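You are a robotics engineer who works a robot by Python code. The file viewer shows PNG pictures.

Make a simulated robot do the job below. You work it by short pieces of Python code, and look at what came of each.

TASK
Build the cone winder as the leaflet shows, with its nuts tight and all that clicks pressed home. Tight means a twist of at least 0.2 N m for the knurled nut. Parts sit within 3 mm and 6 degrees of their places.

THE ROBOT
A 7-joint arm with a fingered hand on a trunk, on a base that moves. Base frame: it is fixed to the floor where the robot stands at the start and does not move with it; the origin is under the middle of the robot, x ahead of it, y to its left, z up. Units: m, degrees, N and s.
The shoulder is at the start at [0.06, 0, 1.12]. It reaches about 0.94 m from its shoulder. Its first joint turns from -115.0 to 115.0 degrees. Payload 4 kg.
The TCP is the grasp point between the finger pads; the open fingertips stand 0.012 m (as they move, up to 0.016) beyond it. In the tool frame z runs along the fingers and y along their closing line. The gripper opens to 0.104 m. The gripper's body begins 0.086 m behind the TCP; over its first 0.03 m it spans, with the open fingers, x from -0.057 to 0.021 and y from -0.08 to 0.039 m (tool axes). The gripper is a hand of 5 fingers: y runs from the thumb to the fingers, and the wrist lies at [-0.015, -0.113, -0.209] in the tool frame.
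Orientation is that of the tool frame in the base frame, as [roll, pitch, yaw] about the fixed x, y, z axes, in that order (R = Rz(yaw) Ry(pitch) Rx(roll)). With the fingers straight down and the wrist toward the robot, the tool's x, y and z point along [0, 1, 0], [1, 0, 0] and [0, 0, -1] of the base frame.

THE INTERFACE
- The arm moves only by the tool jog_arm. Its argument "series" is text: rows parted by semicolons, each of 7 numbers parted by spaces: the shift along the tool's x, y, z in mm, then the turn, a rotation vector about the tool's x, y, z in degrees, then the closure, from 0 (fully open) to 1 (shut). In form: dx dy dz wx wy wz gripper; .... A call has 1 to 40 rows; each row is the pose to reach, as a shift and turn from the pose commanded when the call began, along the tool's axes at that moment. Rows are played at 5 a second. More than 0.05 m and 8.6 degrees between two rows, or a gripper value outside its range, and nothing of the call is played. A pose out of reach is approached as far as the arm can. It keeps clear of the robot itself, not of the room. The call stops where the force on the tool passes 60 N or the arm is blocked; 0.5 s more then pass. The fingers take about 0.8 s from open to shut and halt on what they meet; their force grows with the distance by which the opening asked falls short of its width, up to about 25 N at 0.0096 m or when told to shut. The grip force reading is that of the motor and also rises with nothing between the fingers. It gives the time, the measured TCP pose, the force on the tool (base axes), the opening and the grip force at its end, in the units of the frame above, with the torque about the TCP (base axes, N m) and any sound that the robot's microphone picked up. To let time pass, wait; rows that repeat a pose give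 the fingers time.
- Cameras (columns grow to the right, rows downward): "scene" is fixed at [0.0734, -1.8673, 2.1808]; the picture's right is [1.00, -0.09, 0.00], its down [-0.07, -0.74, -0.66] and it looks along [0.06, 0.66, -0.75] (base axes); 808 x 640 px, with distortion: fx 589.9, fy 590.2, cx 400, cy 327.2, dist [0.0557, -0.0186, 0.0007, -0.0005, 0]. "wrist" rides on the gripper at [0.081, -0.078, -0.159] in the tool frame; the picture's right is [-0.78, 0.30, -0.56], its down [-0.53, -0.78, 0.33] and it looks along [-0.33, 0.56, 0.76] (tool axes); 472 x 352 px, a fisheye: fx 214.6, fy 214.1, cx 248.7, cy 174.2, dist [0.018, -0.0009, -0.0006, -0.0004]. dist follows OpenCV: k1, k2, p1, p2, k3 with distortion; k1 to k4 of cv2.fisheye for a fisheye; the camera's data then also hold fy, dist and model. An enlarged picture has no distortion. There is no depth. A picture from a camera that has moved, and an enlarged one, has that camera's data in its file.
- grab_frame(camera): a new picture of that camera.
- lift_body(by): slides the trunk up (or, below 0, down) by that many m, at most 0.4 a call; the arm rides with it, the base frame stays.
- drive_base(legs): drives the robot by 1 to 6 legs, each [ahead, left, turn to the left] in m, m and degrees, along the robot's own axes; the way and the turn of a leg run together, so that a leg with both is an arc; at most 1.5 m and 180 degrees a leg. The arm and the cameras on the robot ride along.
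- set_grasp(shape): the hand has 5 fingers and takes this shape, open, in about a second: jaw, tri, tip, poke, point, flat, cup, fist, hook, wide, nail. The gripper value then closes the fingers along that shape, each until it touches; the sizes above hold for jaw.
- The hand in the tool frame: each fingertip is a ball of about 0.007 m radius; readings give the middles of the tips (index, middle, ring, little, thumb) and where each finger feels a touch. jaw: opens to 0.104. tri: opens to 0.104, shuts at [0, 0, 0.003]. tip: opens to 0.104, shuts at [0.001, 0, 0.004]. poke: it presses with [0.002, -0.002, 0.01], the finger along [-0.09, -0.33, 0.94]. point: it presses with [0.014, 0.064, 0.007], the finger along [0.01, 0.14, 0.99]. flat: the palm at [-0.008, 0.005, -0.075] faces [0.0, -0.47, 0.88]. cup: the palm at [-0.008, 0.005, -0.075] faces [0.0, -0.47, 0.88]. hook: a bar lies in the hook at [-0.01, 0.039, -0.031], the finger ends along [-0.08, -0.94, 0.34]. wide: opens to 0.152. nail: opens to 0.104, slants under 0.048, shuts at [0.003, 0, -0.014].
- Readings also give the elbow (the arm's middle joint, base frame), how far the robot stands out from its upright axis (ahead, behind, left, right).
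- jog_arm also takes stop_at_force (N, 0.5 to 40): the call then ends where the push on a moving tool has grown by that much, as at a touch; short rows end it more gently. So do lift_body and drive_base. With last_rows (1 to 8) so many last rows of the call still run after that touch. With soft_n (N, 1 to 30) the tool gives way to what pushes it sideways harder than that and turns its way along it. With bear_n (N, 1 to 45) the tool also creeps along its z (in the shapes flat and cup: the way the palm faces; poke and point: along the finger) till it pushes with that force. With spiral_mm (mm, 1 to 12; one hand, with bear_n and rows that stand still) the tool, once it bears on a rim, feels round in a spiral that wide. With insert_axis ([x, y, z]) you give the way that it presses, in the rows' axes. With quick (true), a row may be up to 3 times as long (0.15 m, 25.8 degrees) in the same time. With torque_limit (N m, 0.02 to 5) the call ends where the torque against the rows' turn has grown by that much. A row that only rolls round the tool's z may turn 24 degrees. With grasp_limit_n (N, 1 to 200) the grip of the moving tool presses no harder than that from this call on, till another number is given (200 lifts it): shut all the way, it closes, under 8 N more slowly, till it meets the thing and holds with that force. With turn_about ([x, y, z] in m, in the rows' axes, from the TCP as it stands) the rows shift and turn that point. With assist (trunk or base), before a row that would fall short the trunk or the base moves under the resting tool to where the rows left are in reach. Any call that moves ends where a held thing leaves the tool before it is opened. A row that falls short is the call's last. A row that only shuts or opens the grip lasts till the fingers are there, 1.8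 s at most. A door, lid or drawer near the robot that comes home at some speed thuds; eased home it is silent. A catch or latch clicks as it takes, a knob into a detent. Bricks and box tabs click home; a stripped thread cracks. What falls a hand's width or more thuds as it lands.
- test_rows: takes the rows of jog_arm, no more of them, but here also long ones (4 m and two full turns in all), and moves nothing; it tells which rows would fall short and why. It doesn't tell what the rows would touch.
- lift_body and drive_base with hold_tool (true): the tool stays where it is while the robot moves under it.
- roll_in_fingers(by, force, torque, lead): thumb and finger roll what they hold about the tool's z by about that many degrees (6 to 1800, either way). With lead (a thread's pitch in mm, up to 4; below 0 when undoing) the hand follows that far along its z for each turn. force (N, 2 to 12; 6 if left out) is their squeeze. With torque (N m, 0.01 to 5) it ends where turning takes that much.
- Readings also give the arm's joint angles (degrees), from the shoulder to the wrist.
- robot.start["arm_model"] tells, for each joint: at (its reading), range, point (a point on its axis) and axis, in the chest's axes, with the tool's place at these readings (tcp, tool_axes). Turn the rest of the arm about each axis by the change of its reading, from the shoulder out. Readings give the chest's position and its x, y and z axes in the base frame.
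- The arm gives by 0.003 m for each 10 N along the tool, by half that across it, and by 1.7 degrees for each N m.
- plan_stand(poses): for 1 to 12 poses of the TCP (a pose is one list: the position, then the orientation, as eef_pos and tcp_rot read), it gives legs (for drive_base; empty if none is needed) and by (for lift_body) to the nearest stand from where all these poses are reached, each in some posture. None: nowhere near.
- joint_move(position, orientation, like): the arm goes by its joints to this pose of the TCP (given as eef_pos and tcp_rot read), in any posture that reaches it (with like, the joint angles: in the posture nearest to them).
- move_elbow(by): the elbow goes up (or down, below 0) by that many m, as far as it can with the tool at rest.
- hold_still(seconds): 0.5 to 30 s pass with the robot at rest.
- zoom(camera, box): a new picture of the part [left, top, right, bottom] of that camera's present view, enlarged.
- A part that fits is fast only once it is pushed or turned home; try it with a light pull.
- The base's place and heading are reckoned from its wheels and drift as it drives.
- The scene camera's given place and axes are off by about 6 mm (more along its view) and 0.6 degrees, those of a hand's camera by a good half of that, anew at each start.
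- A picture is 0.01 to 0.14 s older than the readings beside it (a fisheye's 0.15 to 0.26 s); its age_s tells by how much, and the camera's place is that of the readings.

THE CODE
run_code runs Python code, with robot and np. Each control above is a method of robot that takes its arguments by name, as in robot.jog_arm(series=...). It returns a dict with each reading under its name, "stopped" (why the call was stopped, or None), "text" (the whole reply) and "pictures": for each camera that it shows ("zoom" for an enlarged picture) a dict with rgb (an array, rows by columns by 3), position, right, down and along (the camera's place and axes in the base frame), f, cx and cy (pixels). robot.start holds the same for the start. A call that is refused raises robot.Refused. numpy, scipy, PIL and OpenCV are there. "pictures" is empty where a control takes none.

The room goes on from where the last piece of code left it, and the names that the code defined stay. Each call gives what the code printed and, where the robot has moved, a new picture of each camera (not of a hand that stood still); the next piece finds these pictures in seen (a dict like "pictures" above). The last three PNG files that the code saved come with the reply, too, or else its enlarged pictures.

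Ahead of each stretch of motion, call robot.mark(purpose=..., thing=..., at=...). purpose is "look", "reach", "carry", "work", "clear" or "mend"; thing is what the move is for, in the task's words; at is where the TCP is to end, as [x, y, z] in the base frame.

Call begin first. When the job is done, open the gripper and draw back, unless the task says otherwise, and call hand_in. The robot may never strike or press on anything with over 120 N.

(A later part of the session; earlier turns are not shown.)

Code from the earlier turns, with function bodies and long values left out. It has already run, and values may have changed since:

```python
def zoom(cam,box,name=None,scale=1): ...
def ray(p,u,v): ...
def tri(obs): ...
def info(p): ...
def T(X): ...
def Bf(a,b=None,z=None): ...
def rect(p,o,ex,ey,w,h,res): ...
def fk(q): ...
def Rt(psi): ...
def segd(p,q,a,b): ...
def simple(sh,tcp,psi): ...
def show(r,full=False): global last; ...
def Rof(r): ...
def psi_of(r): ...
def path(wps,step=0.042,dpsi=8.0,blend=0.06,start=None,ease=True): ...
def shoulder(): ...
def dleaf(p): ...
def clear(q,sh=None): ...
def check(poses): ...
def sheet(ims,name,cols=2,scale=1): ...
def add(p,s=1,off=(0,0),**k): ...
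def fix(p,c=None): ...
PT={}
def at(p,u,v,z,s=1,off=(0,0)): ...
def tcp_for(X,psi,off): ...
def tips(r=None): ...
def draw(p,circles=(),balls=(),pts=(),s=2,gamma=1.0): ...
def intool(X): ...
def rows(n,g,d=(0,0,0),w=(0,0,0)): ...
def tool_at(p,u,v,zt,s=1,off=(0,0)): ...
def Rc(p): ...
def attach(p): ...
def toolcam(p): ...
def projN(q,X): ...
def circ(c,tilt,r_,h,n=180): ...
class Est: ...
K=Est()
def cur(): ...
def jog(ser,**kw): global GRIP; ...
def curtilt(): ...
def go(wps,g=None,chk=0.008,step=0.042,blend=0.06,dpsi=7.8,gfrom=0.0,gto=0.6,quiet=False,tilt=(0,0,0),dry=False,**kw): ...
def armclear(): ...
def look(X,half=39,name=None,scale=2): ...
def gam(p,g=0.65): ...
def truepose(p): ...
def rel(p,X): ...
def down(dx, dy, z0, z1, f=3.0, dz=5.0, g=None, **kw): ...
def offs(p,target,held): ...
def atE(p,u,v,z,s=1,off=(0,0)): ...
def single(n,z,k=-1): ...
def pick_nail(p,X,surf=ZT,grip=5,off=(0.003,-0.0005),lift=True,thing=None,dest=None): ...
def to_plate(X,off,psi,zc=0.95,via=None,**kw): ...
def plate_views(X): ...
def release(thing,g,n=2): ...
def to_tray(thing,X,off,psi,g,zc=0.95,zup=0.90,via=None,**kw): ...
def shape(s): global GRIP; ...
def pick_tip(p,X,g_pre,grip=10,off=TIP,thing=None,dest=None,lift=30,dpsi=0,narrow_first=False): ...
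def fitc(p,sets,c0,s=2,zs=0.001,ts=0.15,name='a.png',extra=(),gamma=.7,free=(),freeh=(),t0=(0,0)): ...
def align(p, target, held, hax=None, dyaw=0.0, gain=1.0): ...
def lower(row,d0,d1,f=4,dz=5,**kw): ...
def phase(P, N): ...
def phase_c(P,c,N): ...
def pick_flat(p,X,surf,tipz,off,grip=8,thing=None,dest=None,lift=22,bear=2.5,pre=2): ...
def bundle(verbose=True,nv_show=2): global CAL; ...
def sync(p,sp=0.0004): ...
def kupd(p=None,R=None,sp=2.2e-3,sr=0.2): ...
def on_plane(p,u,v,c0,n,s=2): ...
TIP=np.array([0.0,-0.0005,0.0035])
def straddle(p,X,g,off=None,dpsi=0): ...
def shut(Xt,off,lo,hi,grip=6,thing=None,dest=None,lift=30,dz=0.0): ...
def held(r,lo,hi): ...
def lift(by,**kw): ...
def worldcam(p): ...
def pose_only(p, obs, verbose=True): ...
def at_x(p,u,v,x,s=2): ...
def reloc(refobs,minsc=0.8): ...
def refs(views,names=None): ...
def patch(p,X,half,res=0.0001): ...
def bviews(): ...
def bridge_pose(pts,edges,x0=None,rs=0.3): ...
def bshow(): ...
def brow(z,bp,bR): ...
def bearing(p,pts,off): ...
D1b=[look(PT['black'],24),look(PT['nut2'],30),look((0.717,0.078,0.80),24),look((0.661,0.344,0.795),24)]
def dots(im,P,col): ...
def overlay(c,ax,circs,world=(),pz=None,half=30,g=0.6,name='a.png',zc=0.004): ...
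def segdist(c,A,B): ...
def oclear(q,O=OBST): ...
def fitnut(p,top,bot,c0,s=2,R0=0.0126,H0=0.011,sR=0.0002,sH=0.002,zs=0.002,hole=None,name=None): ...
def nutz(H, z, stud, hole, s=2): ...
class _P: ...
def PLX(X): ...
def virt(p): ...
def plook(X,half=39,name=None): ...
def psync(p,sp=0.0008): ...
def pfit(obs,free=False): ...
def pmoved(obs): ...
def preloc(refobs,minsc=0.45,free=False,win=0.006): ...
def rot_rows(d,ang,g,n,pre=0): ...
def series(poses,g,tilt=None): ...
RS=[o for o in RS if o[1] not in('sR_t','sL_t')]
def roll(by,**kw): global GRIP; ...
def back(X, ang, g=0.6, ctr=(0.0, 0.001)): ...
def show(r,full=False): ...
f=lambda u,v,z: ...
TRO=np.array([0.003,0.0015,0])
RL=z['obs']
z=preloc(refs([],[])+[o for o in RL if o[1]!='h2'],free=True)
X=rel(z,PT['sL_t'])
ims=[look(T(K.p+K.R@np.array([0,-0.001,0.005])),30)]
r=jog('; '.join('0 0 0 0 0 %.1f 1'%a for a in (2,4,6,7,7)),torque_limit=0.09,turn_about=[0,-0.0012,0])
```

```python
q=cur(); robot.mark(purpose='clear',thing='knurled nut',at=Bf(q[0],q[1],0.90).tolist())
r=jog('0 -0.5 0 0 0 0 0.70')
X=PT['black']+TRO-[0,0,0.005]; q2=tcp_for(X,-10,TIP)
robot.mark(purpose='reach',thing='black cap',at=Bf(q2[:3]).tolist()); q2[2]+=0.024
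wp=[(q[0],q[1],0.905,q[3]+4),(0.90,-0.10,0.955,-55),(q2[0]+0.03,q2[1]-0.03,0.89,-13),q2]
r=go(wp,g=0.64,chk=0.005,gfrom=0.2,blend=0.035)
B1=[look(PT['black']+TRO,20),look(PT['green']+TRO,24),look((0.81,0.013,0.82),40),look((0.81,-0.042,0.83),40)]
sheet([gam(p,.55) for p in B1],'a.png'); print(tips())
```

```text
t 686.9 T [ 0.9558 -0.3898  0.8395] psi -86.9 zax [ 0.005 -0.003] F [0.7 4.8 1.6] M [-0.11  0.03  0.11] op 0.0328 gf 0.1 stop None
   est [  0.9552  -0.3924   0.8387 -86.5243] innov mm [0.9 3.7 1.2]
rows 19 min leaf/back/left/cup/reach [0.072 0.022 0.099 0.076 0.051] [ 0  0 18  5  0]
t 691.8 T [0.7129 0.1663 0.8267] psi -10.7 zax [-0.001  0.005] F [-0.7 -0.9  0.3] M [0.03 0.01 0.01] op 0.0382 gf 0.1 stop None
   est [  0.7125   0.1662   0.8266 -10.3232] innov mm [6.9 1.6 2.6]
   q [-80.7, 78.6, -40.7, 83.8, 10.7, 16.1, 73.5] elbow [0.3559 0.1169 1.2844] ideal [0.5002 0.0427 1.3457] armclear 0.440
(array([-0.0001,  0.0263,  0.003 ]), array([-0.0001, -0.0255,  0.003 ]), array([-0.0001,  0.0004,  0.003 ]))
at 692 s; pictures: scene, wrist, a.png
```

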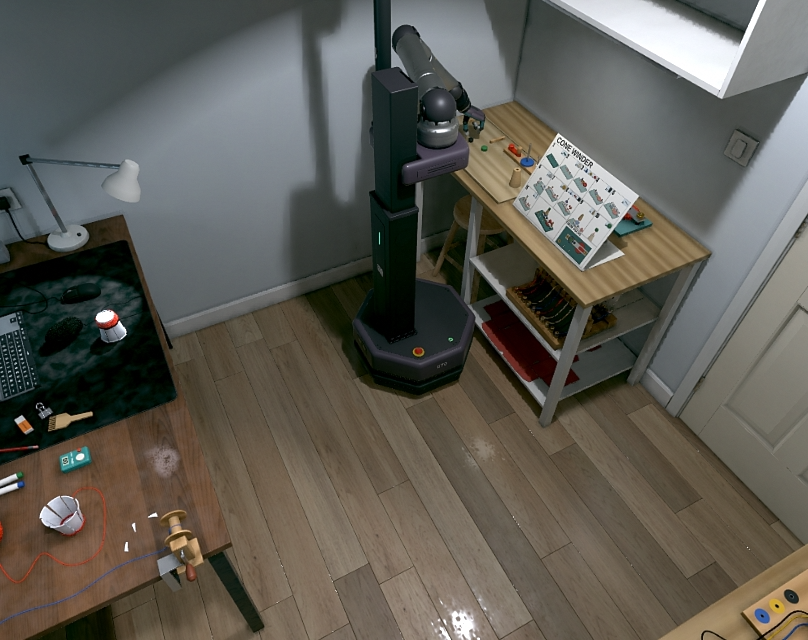

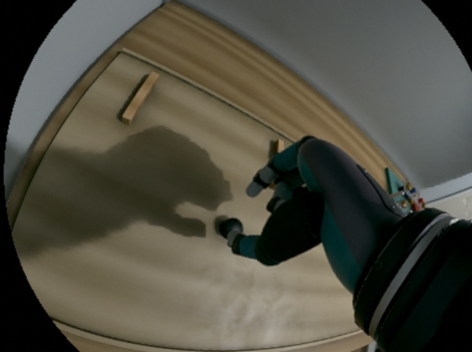

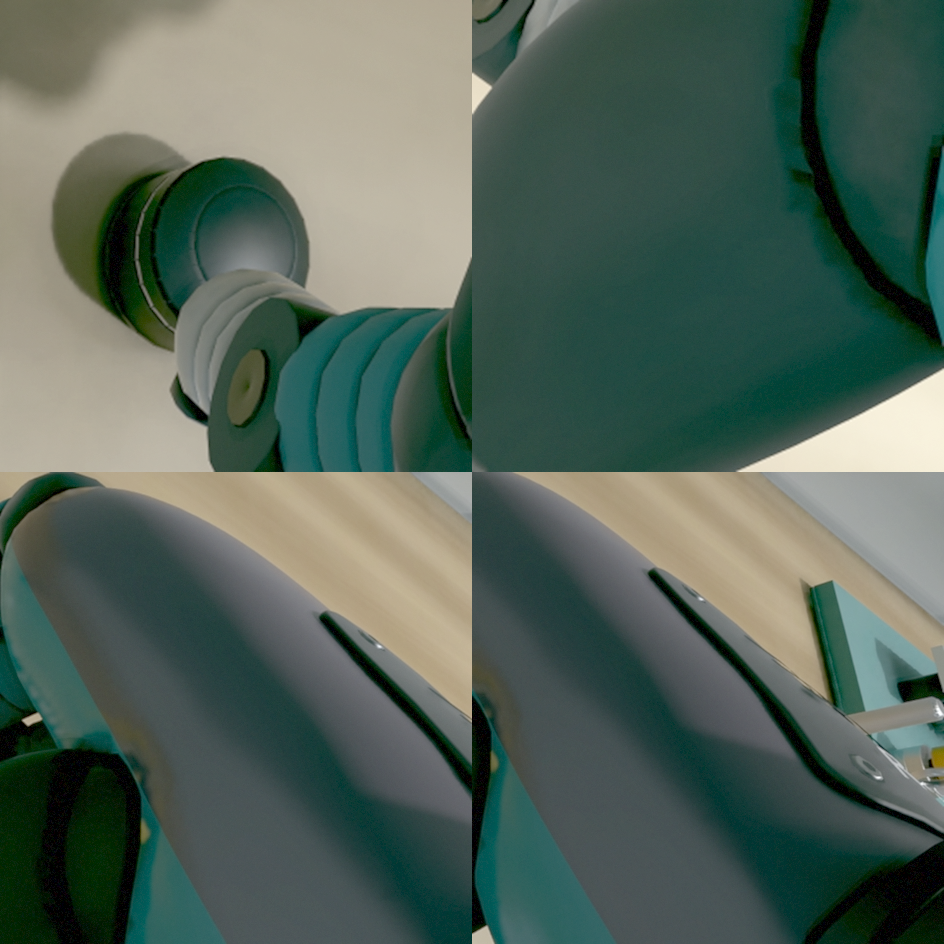

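```python
X0=B1[0]['R'].T@(Bf(PT['black']+TRO)-B1[0]['tcp']); print(X0*1000)
rim=[(222,157),(258,165),(287,188),(305,222),(309,258),(195,165),(172,187),(157,220),(155,258),(163,292)]
inner=[(240,185),(272,196),(292,225),(293,262),(213,193),(198,218),(197,250)]
ring=[(165,178),(146,203),(137,235),(139,275),(152,305),(172,330)]
bot=[(125,195),(110,230),(106,265),(115,300),(140,333),(168,348)]
cb,ab=fitc(B1[0],[(0.0065,0,inner),(0.010,0.002,rim),(0.0105,0.005,ring),(0.0105,0.012,bot)],X0,s=1,zs=0.0005,ts=0.005,free=(0,1,2,3),freeh=(1,2,3))
# earlier view, with a bundled pose
pts=np.array([(190,117),(210,122),(228,147),(238,185),(233,222),(213,246),(196,242),(181,215),(176,175),(180,140)])
fitc(D1b[0],[(0.010,0.002,pts)],rel(D1b[0],PT['black']),s=1,zs=0.0002,ts=0.005,free=(0,),name='b.png')
```

```text
[-5.4583 -7.0973 22.7212]
centre mm [-5.33 -9.66 22.72] axis [0.001 0.002 1.   ] rms px 0.93 r,h [(6.86, 0.0), (10.65, 2.86), (10.96, 6.85), (10.93, 14.71)]
centre mm [-166.38  -78.3    12.57] axis [-0.    -0.002  1.   ] rms px 2.04 r,h [(10.96, 2.0)]
at 692 s; pictures: a.png, b.png
```

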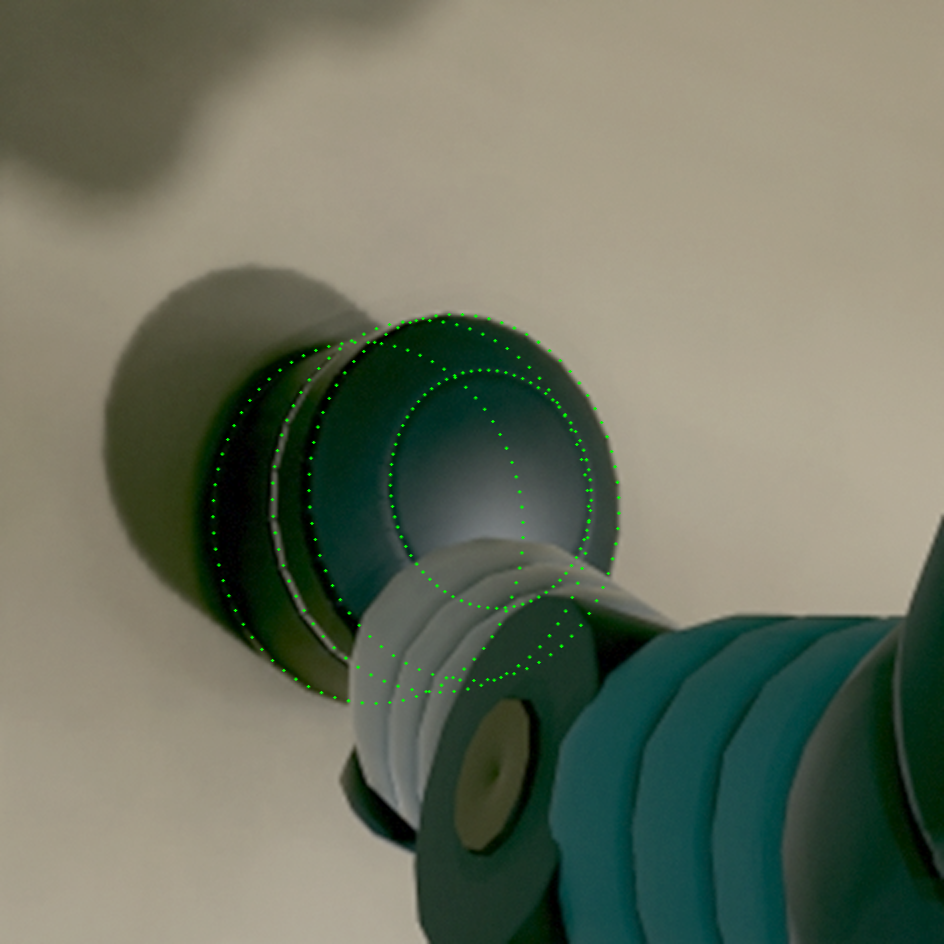

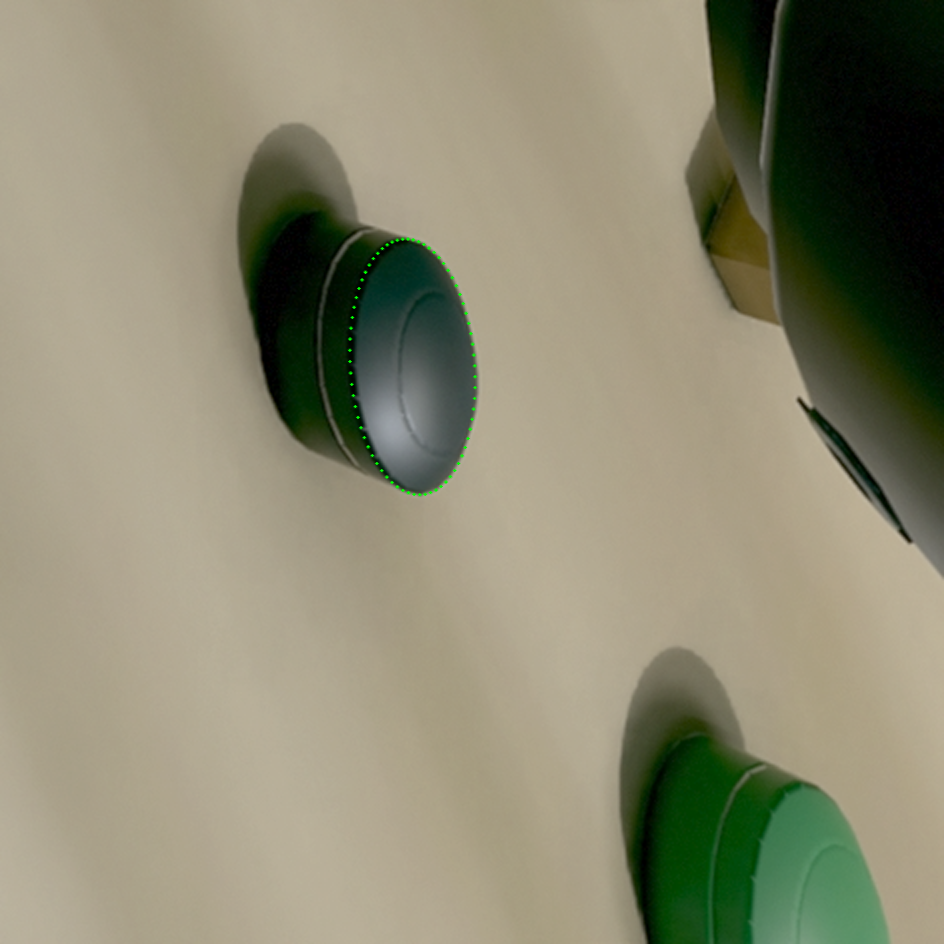

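```python
r=jog('-3 -4.5 3 0 0 0 0.64; -5.2 -7.8 9 0 0 0 0.64; -5.2 -7.8 17 0 0 0 0.64; -5.2 -7.8 21 0 0 0 0.64'); print(tips(),r.get('touch'))
CAP=[(0.00686,0),(0.01065,0.00286),(0.011,0.00685),(0.011,0.0147)]
H=overlay((0,-0.0003,0.0015),(0,0,1),CAP,half=22,g=0.5)
```

```text
t 693.0 T [0.7029 0.1628 0.8065] psi -10.7 zax [-0.001  0.005] F [-0.1  0.1  0.4] M [-0.02  0.02  0.01] op 0.0382 gf 0.0 stop None
   est [  0.7039   0.1635   0.8051 -10.6118] innov mm [-1.5 -1.1  2. ]
(array([-0.0001,  0.0263,  0.003 ]), array([-0.0001, -0.0255,  0.003 ]), array([-0.0001,  0.0004,  0.003 ])) None
at 693 s; pictures: scene, wrist, a.png
```

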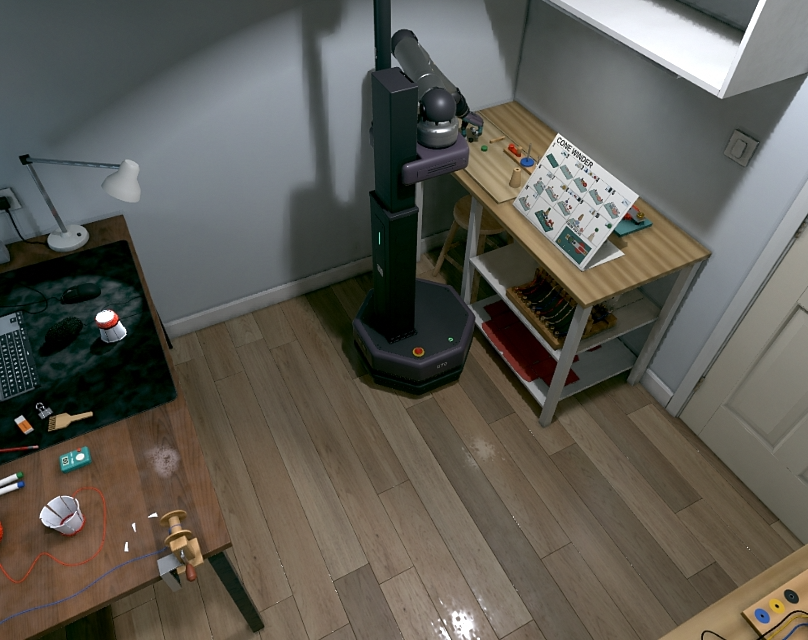

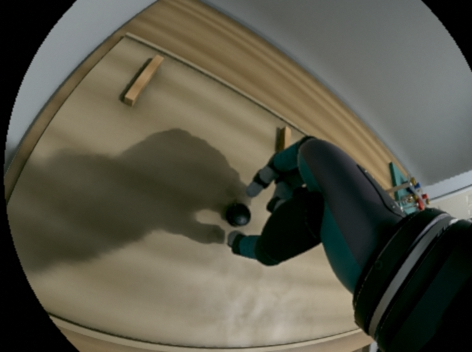

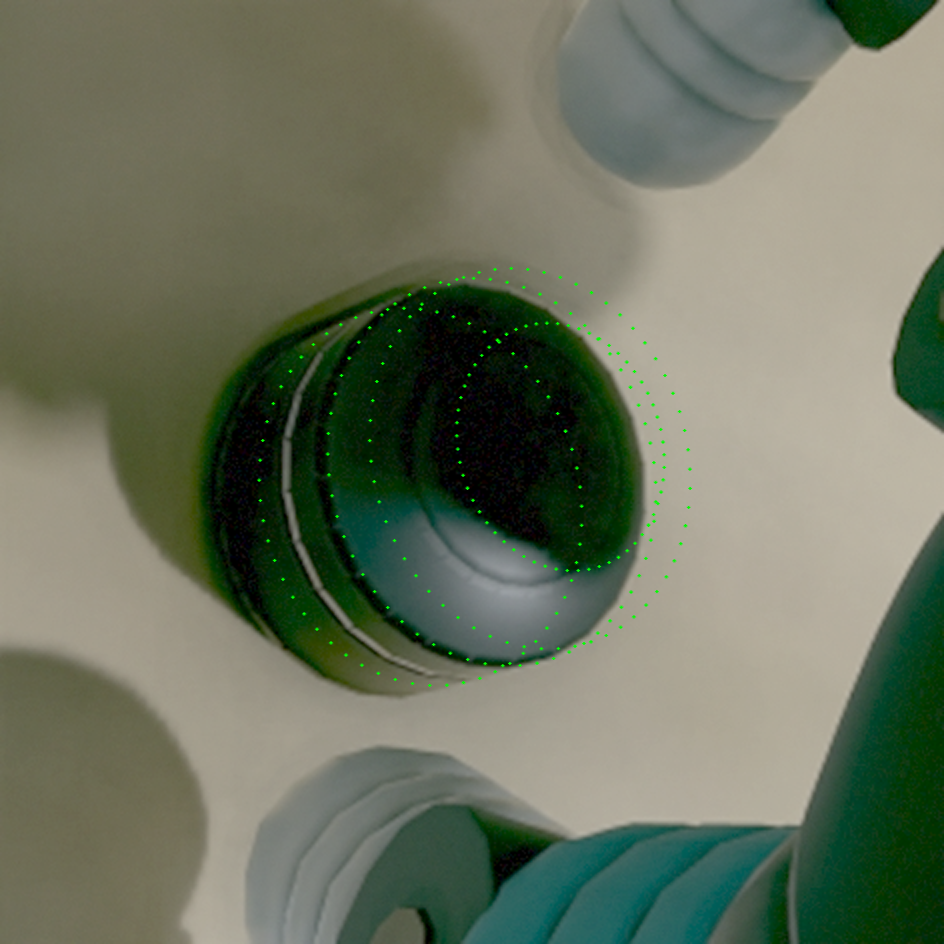

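```python
rim=[(455,283),(520,295),(580,337),(625,400),(643,480),(637,555),(605,618),(555,657),(495,665),(430,645),(375,595),(338,530),(321,455),(328,385),(360,330),(405,297)]
ring=[(320,355),(296,400),(287,450),(292,520),(320,590),(370,645),(430,675)]
inner=[(420,470),(430,515),(460,558),(510,583),(560,578)]
bot=[(212,480),(220,560),(250,620),(300,670),(345,690),(400,696)]
cb,ab=fitc(H,[(0.00686,0,inner),(0.01065,0.00286,rim),(0.01096,0.00685,ring),(0.01093,0.0147,bot)],np.array([0.001,-0.002,0.0025]),s=2,zs=0.003,ts=0.005,gamma=.5)
```

```text
centre mm [ 1.51 -1.72  3.08] axis [ 0.007 -0.008  1.   ] rms px 1.39 r,h [(6.86, 0.0), (10.65, 2.86), (10.96, 6.85), (10.93, 14.7)]
at 693 s; pictures: a.png
```

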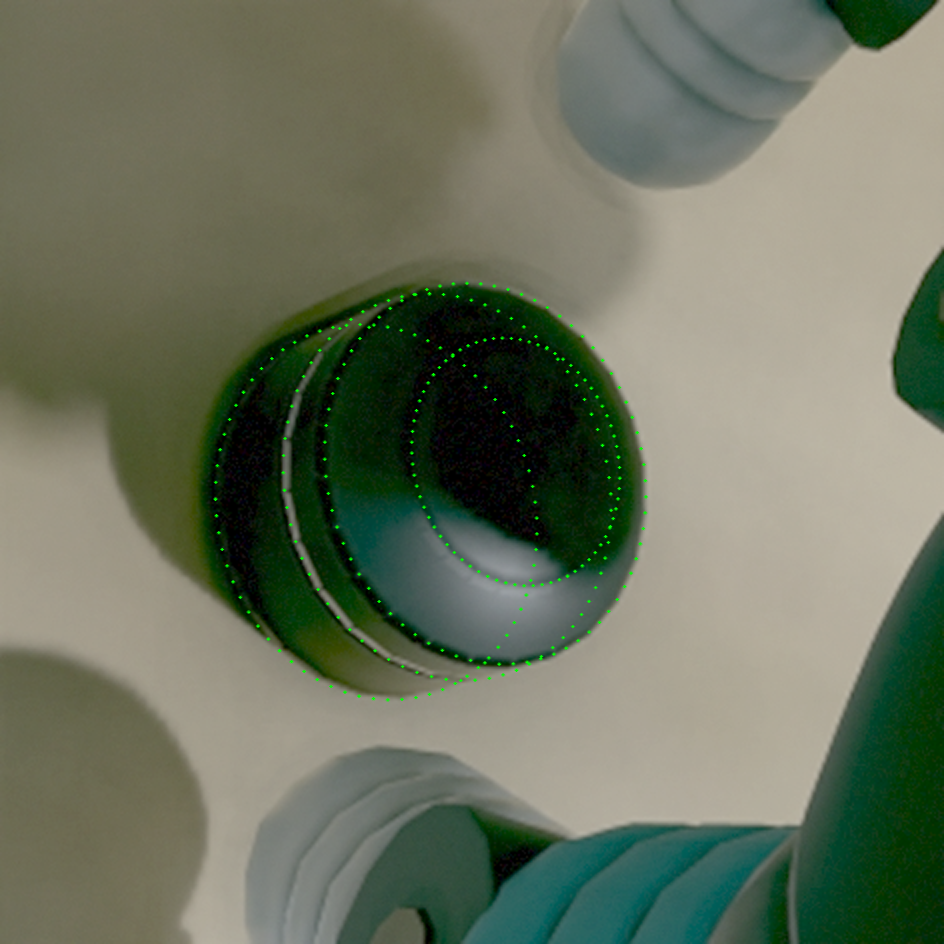

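```python
r=jog('1.2 -1.1 2.5 0 0 0 0.68; 1.6 -1.4 4.5 0 0 0 0.71; 1.6 -1.4 4.7 0 0 0 0.71'); print(tips(),r.get('touch'))
Hb=overlay((0,-0.0003,-0.0016),(0,0,1),CAP,half=22,g=0.5,name='b.png')
dz=-0.8 if r.get('touch') else 0
r=jog(('0 0 -0.8 0 0 0 0.71; ' if dz else '')+rows(2,1.0,(0,0,dz)),grasp_limit_n=6); print(tips(),r.get('touch'))
if held(r,0.017,0.026):
    robot.mark(purpose='carry',thing='black cap',at=Bf(PLX(PT['yel_t'])).tolist())
    r=jog('0 0 -4 0 0 0 1; 0 0 -12 0 0 0 1; 0 0 -20 0 0 0 1'); print(tips(),r.get('touch'))
H6=overlay((0,-0.0003,-0.0016),(0,0,1),[],half=22,g=0.5)
```

```text
t 694.1 T [0.7008 0.1662 0.8012] psi -10.7 zax [-0.001  0.005] F [-0.9 -0.2  0.3] M [ 0.05 -0.02  0.02] op 0.0299 gf 0.1 stop None
   est [  0.7024   0.1655   0.8008 -10.6268] innov mm [-2.   0.9  0.5]
(array([-0.0006,  0.0219,  0.0042]), array([-0.0003, -0.0228,  0.003 ]), array([-0.0004, -0.0005,  0.0036])) None
t 695.8 T [0.7007 0.1661 0.8012] psi -10.7 zax [-0.001  0.005] F [ 1.2  0.3 -0.9] M [-0.02 -0.02 -0.01] op 0.017 gf 6.4 stop None
   est [  0.7022   0.1656   0.8009 -10.6573] innov mm [-1.7  0.6  0.4]
(array([-0.0001,  0.017 ,  0.0044]), array([-0.0004, -0.0159,  0.003 ]), array([-0.0003,  0.0006,  0.0037])) [[0.0004, 0.0118, 0.0036], None, None, None, [-0.0011, -0.009, 0.004]]
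t 697.0 T [0.7002 0.165  0.8213] psi -10.7 zax [-0.001  0.005] F [ 0.2  0.  -0.3] M [ 0.05 -0.02  0.  ] op 0.017 gf 6.1 stop None
   est [  0.7019   0.1655   0.8209 -10.6633] innov mm [-2.  -0.6  0.4]
(array([-0.0001,  0.017 ,  0.0044]), array([-0.0004, -0.0159,  0.003 ]), array([-0.0003,  0.0006,  0.0037])) [[0.0004, 0.0113, 0.0037], None, None, None, [-0.0012, -0.0095, 0.0041]]
at 697 s; pictures: scene, wrist, b.png, a.png
```

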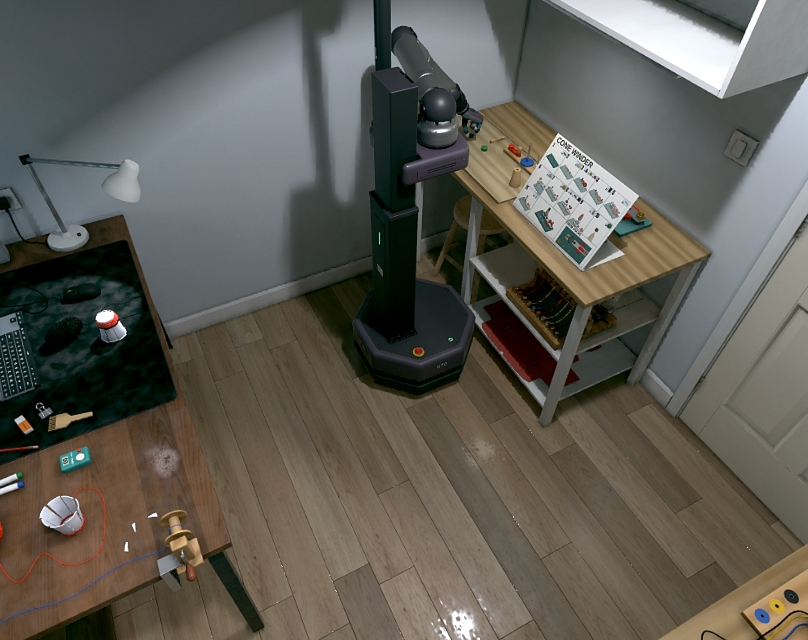

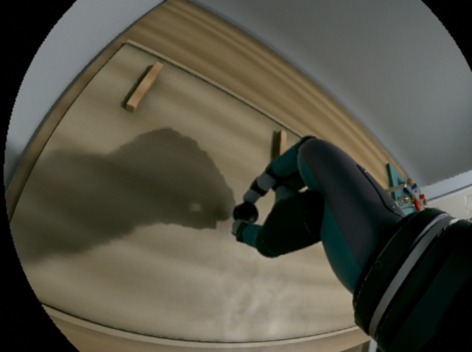

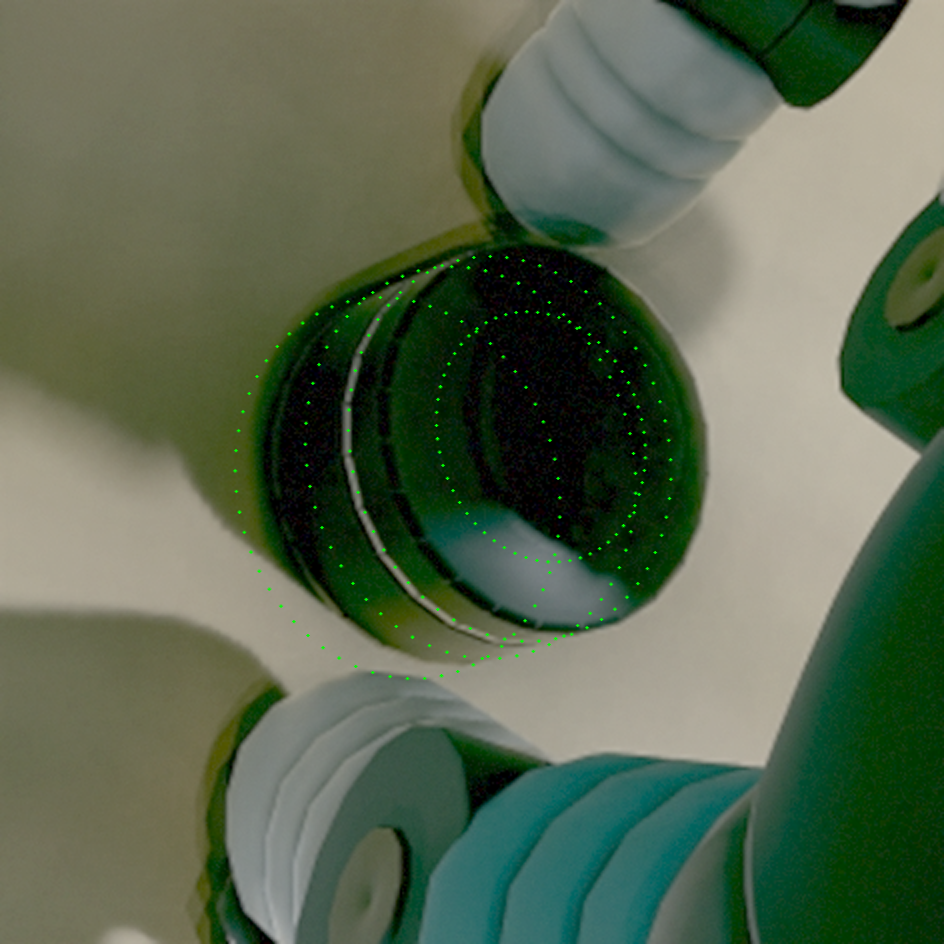

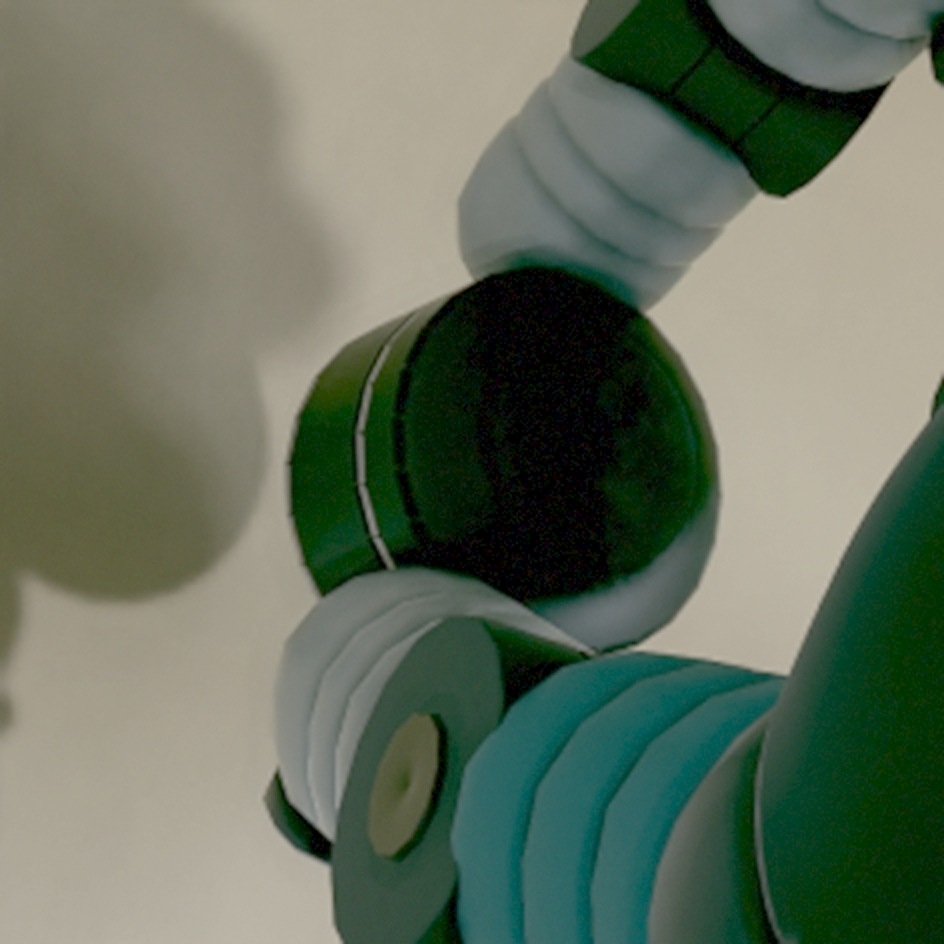

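```python
rim=[(535,267),(480,280),(435,315),(407,370),(399,440),(412,510),(660,328),(700,395),(720,470),(714,545),(680,610),(630,648)]
ring=[(410,316),(380,360),(361,420),(363,490),(388,555)]
bot=[(345,345),(315,380),(297,425),(289,470),(294,520),(308,570)]
cb,ab=fitc(H6,[(0.01065,0.00286,rim),(0.01096,0.00685,ring),(0.01093,0.0147,bot)],np.array([-0.001,0.001,-0.002]),s=2,zs=0.001,ts=0.1,gamma=.5,name='b.png')
hb=cb+ab*0.0147
c=cur(); q=tcp_for(PLX(PT['yel_t'])+[0,0,0.012],-52,hb)
wp=[(c[0]+0.01,c[1]-0.01,0.91,c[3]),(0.91,-0.10,0.96,-35),(q[0],q[1]+0.04,0.925,-52),q]
r=go(wp,chk=0.01); print(tips(),r.get('touch'))
z=preloc([o for o in RL if o[1]!='h2']+[o for o in RS if o[1] in('h2',)],free=True,win=0.010); X=rel(z,PT['yel_t']); print('axle top in tool',X*1000,'held',hb*1000)
H=overlay(cb,ab,CAP[1:],[(PT['yel_t'],0.004),(np.r_[PT['yel_t'][:2],0.8243],0.0105)],z,zc=0.015,g=0.5)
```

```text
centre mm [-2.3   1.27 -2.68] axis [-0.024 -0.02   1.   ] rms px 1.14 r,h [(10.65, 2.86), (10.96, 6.85), (10.93, 14.7)]
rows 21 min leaf/back/left/cup/reach [0.046 0.079 0.099 0.074 0.08 ] [20 19  0 13 20]
t 701.7 T [ 0.9597 -0.4687  0.8572] psi -51.7 zax [ 0.001 -0.006] F [ 0.8 -1.  -0.2] M [ 0.03 -0.01  0.  ] op 0.0184 gf 5.9 stop None
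   est [  0.9584  -0.47     0.8571 -51.8545] innov mm [2.2 2.  0.1]
   q [1.2, 80.2, -32.5, 56.7, 10.5, 19.5, 42.6] elbow [ 0.6466 -0.2261  1.2787] ideal [ 0.6299 -0.3167  1.3031] armclear 0.046
(array([-0.0005,  0.0165,  0.0045]), array([-0.0004, -0.0159,  0.003 ]), array([-0.0004,  0.0003,  0.0037])) [[-0.0003, 0.0117, 0.0045], None, None, None, [-0.0015, -0.0101, 0.0038]]
   pose E mm [4.  3.  1.1] deg [-0.01  0.01  0.46] {'cBL': 0.21, 'cFL': 10.18, 'ten_t': 0.37, 'h1': 0.11, 'h2': 0.59}
   plate moved mm [-3.2 -4.3  0. ] deg -1.12
   pose E mm [0.  0.  1.1] deg [-0.01  0.01  0.  ] {'cBL': 0.21, 'cFL': 10.18, 'ten_t': 0.37, 'h1': 0.11, 'h2': 0.59}
axle top in tool [-10.0369   0.9112  24.3432] held [-2.6541  0.975  12.0113]
at 702 s; pictures: scene, wrist, b.png, a.png
```

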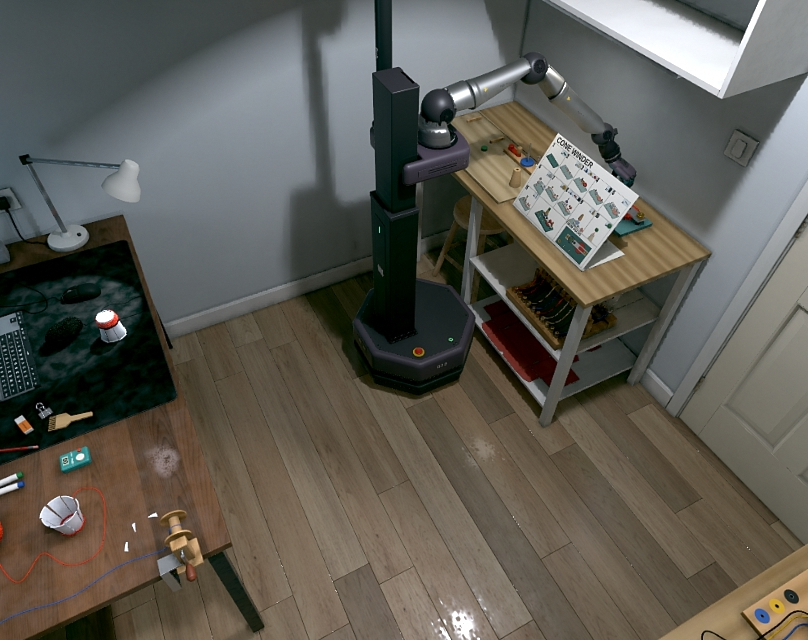

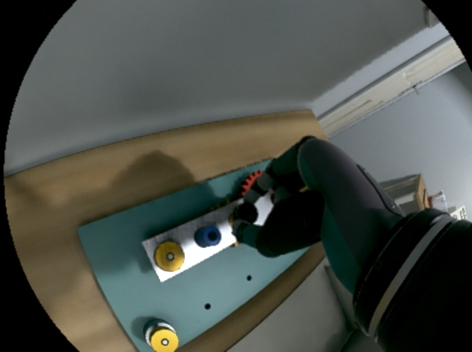

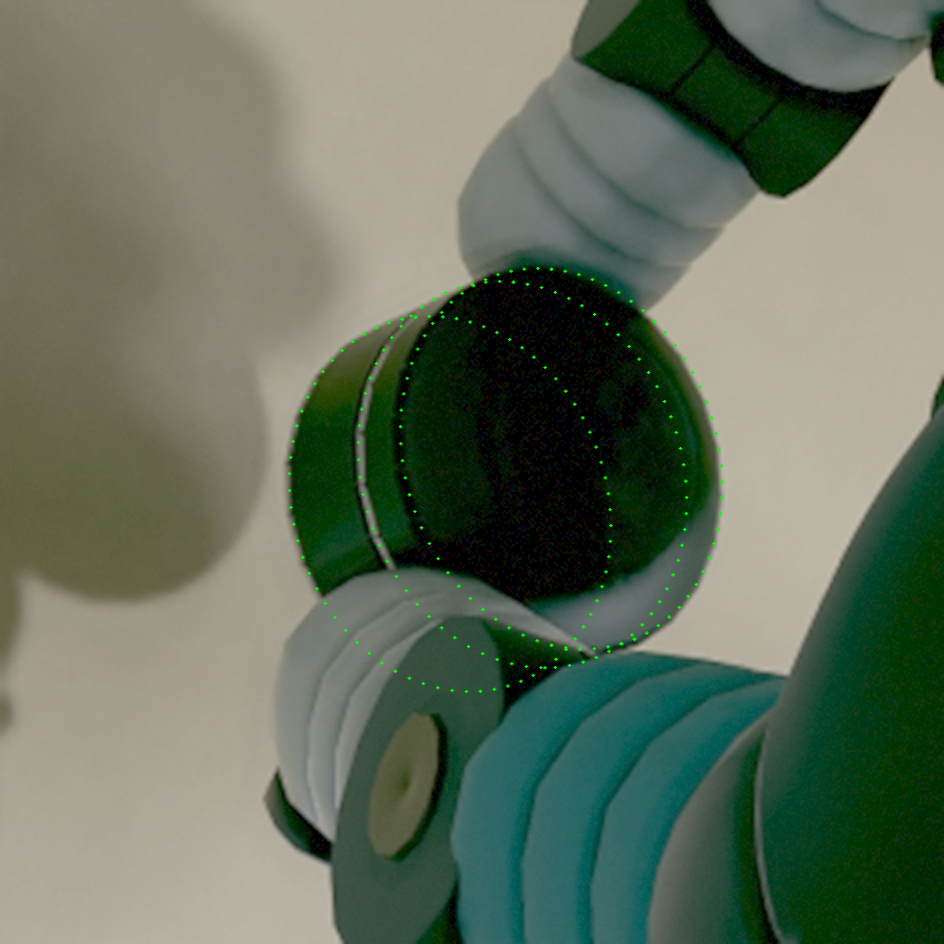

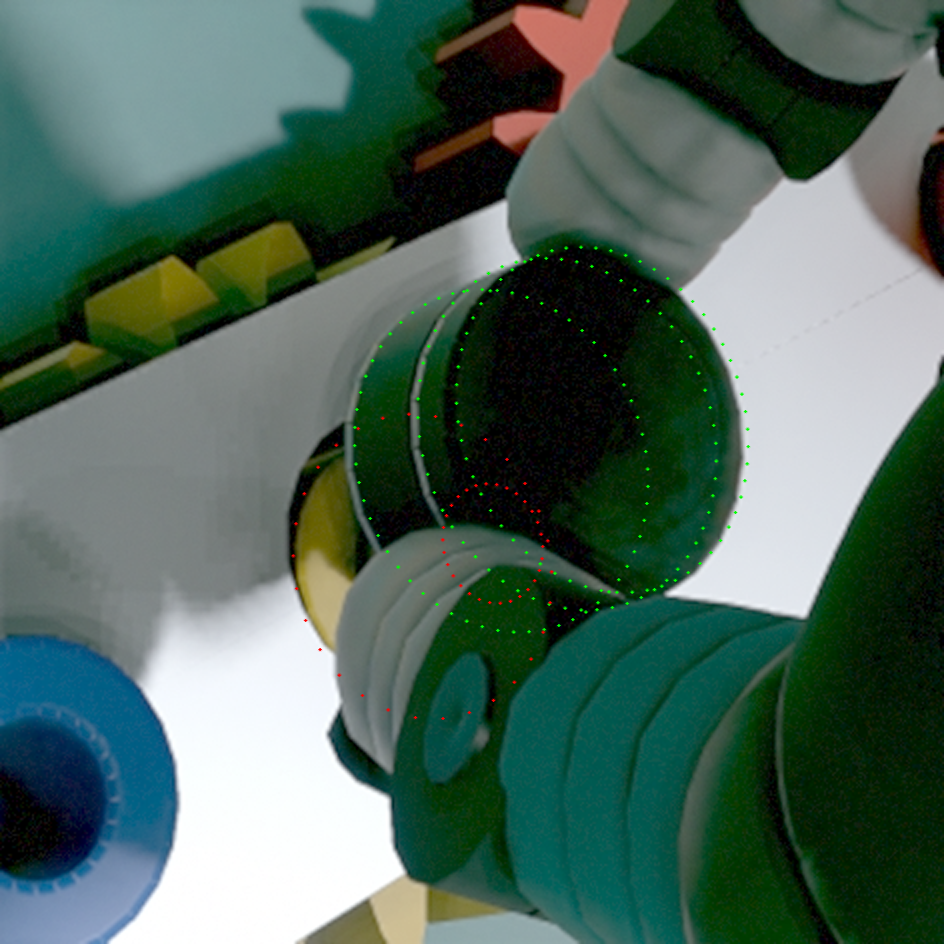

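```python
Y1=[plook(PT['cBL'],24),plook(PT['sL_t'],24),plook(PT['h1'],24),plook(PT['h2'],24),plook(PT['ten_t'],24),plook(PT['blue_t']+[0,0,0.011],24)]
sheet([gam(p,.7) for p in Y1],'a.png',cols=3)
```

```text
at 702 s; pictures: a.png
```

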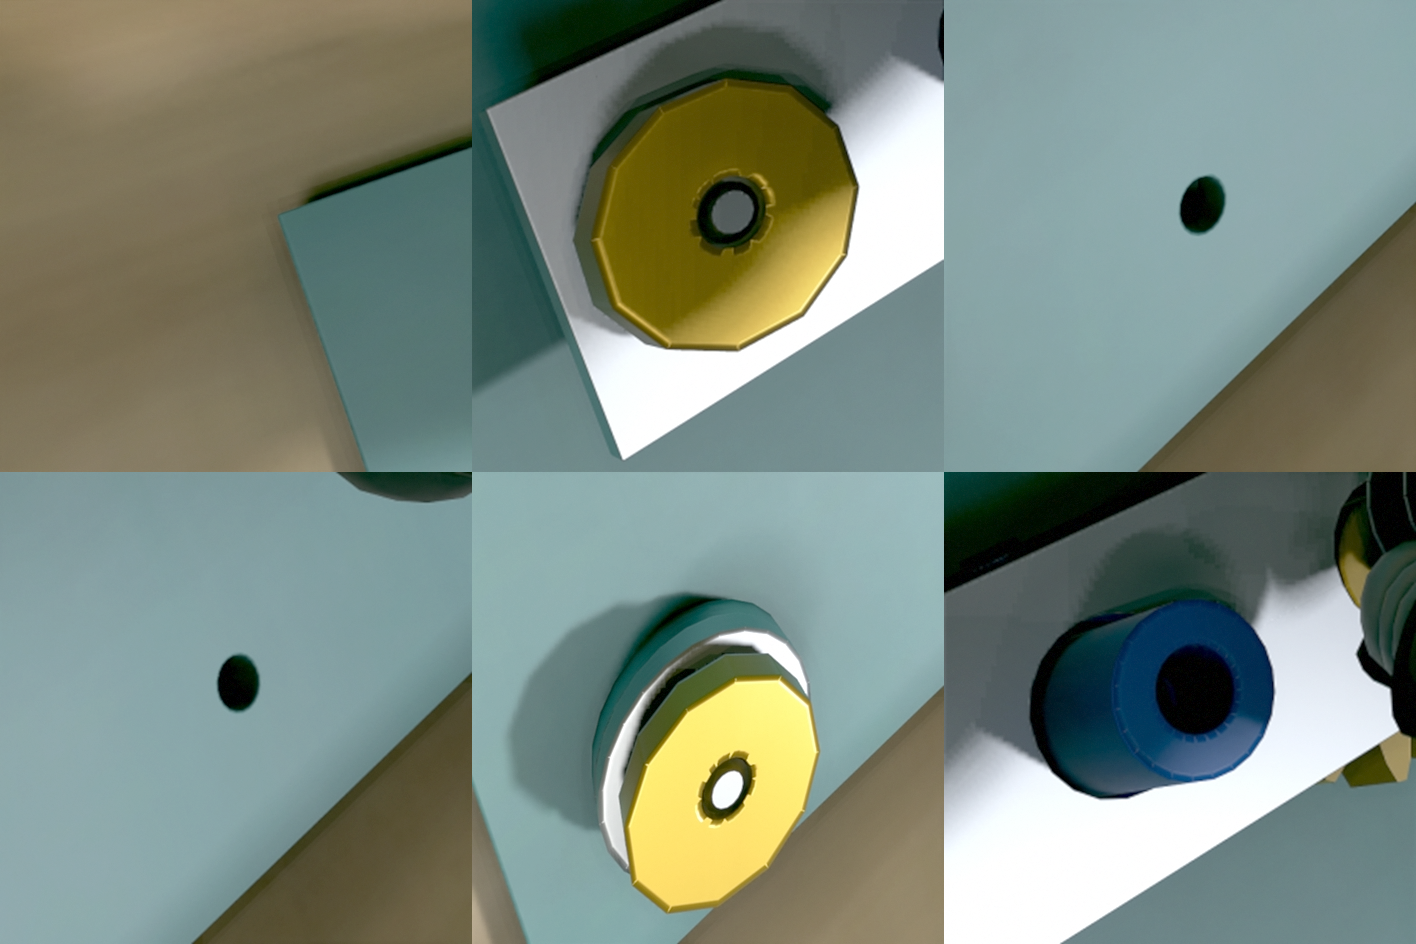

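```python
z=pmoved([(Y1[0]['real'],'cBL',279,215),(Y1[1]['real'],'sL_t',732-472,212),(Y1[2]['real'],'h1',1202-944,205),(Y1[3]['real'],'h2',238,683-472),(Y1[4]['real'],'ten_t',728-472,790-472)]); RY=z['obs']
t0,R0=truepose(z); o,d=ray(toolcam(Y1[5]['real']),1196-944,690-472); o=T(t0+R0@o); d=T(R0@d); PT['bluehub']=o+d*(0.8443-o[2])/d[2]; print('blue hub',PT['bluehub'],PT['blue_t'])
hb=hb+[0.00025,-0.0002,0]; print('axle top in tool',rel(z,PT['yel_t'])*1000,'held',hb*1000)
row=align(z,PT['yel_t'],hb)
r=jog(row(-9)+'; '+row(-4)+'; '+row(-3))
z=preloc(RY); X=rel(z,PT['yel_t']); print('axle top in tool',X*1000,'held',hb*1000)
if np.hypot(*(X-hb)[:2])<0.0025:
    row=align(z,PT['yel_t'],hb)
    r=jog('; '.join(row(d) for d in (-1.5,-0.5,1.5,3.5,5.5,7.5,9.5)),stop_at_force=5); print(tips(),r.get('touch'))
    z=preloc(RY); print('axle top in tool',rel(z,PT['yel_t'])*1000,'held',hb*1000,armclear())
H=overlay(cb,ab,CAP[1:],[(PT['yel_t'],0.004),(np.r_[PT['yel_t'][:2],0.8243],0.0105)],z,zc=0.012,g=0.5,half=24)
```

```text
pose E mm [-1.  -1.1  0.2] deg [-0.01  0.02 -0.56] {'cBL': 0.11, 'sL_t': 0.07, 'h1': 0.05, 'h2': 0.05, 'ten_t': 0.16}
   plate moved mm [-2.2 -3.5  0. ] deg -0.56
   pose E mm [-0.  -0.   0.2] deg [-0.01  0.02 -0.  ] {'cBL': 0.11, 'sL_t': 0.07, 'h1': 0.05, 'h2': 0.05, 'ten_t': 0.16}
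blue hub [ 0.9553 -0.4294  0.8443] [ 0.9551 -0.4295  0.8331]
axle top in tool [-8.5792  0.7823 23.473 ] held [-2.4041  0.775  12.0113]
gap 11.4 row at entry -6.18 0.01 11.46 0.00 0.00 0.00 1.0000
t 702.7 T [ 0.9548 -0.474   0.8475] psi -51.8 zax [-0.001 -0.007] F [-0.6  0.7  0.4] M [ 0.01 -0.04 -0.05] op 0.0184 gf 5.6 stop None
   est [  0.9544  -0.4731   0.848  -51.7462] innov mm [ 0.4 -1.1 -0.6]
   pose E mm [-2.1  0.3  0.1] deg [-0.04  0.04 -0.08] {'cBL': 0.16, 'sL_t': 0.06, 'h1': 0.03, 'h2': 0.12, 'ten_t': 0.23}
axle top in tool [-1.6981 -0.1625 15.0258] held [-2.4041  0.775  12.0113]
gap 3.0 row at entry 0.71 -0.94 3.01 0.00 0.00 0.00 1.0000
t 705.0 T [ 0.9563 -0.4728  0.8377] psi -51.8 zax [-0.01  -0.001] F [ 2.2  1.2 -1. ] M [0.05 0.07 0.01] op 0.014 gf 5.6 stop stopped in row 7: the force on the tool changed by as much as was asked; the commanded pose now lies on the row's line, as far along as the tool got
   EXTRA {'heard': 'snap', 'stopped in row 7': "the force on the tool changed by as much as was asked; the commanded pose now lies on the row's line, as far along as the tool got"}
   est [  0.9547  -0.4729   0.8377 -51.7964] innov mm [1.9 0.2 2.1]
(array([0.0012, 0.0128, 0.0035]), array([ 0.0026, -0.0114,  0.0028]), array([0.0019, 0.0007, 0.0032])) [[-0.0001, 0.0121, 0.0034], None, None, None, [0.0019, -0.0098, 0.0016]]
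   pose E mm [-1.5  0.2 -0.2] deg [-0.05  0.02  0.01] {'cBL': 0.12, 'sL_t': 0.02, 'h1': 0.07, 'h2': 0.18, 'ten_t': 0.21}
axle top in tool [-4.0088  0.6823  2.6889] held [-2.4041  0.775  12.0113] 0.03136849908675537
at 705 s; pictures: scene, wrist, a.png
```

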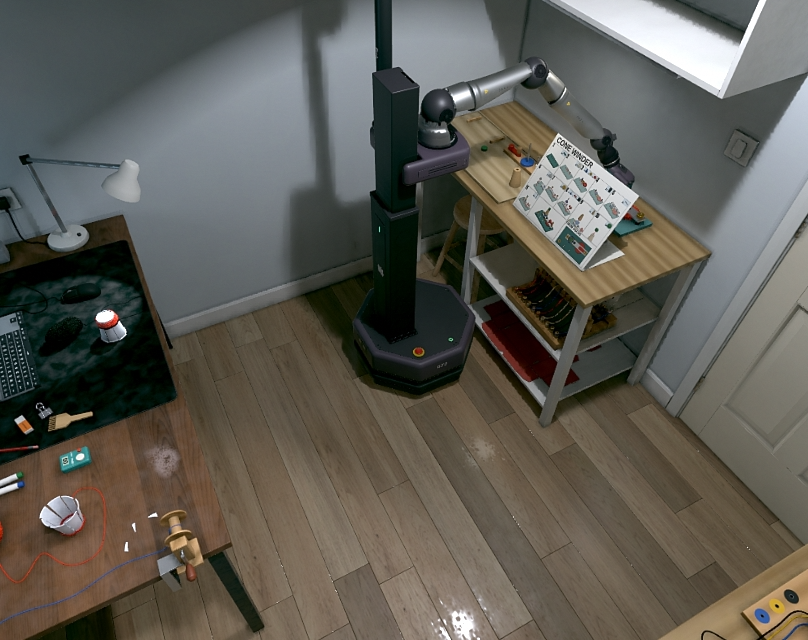

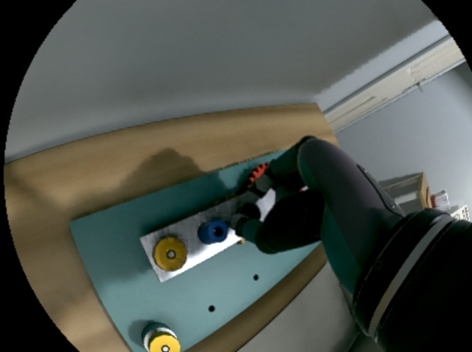

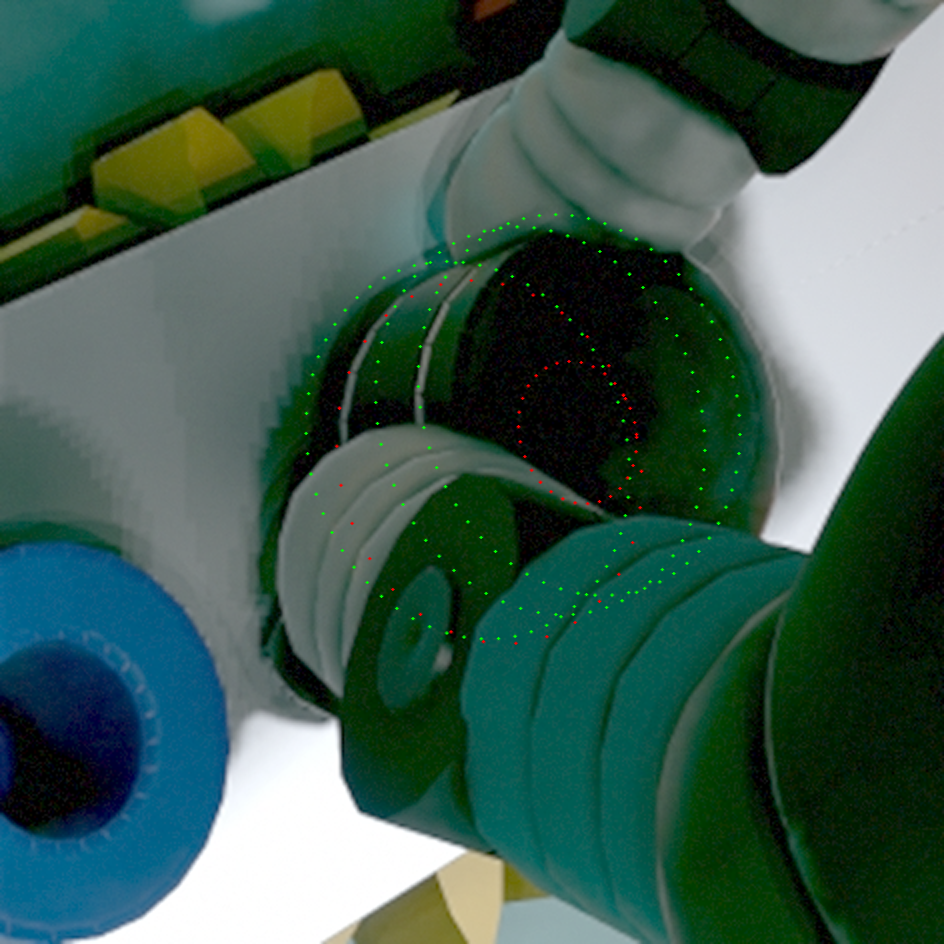

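```python
s2=zoom('scene',[495,130,555,180],'a.png',1.3)
s3=zoom('scene',[540,195,590,245],'b.png',1.3)
```

```text
at 705 s; pictures: a.png, b.png
```

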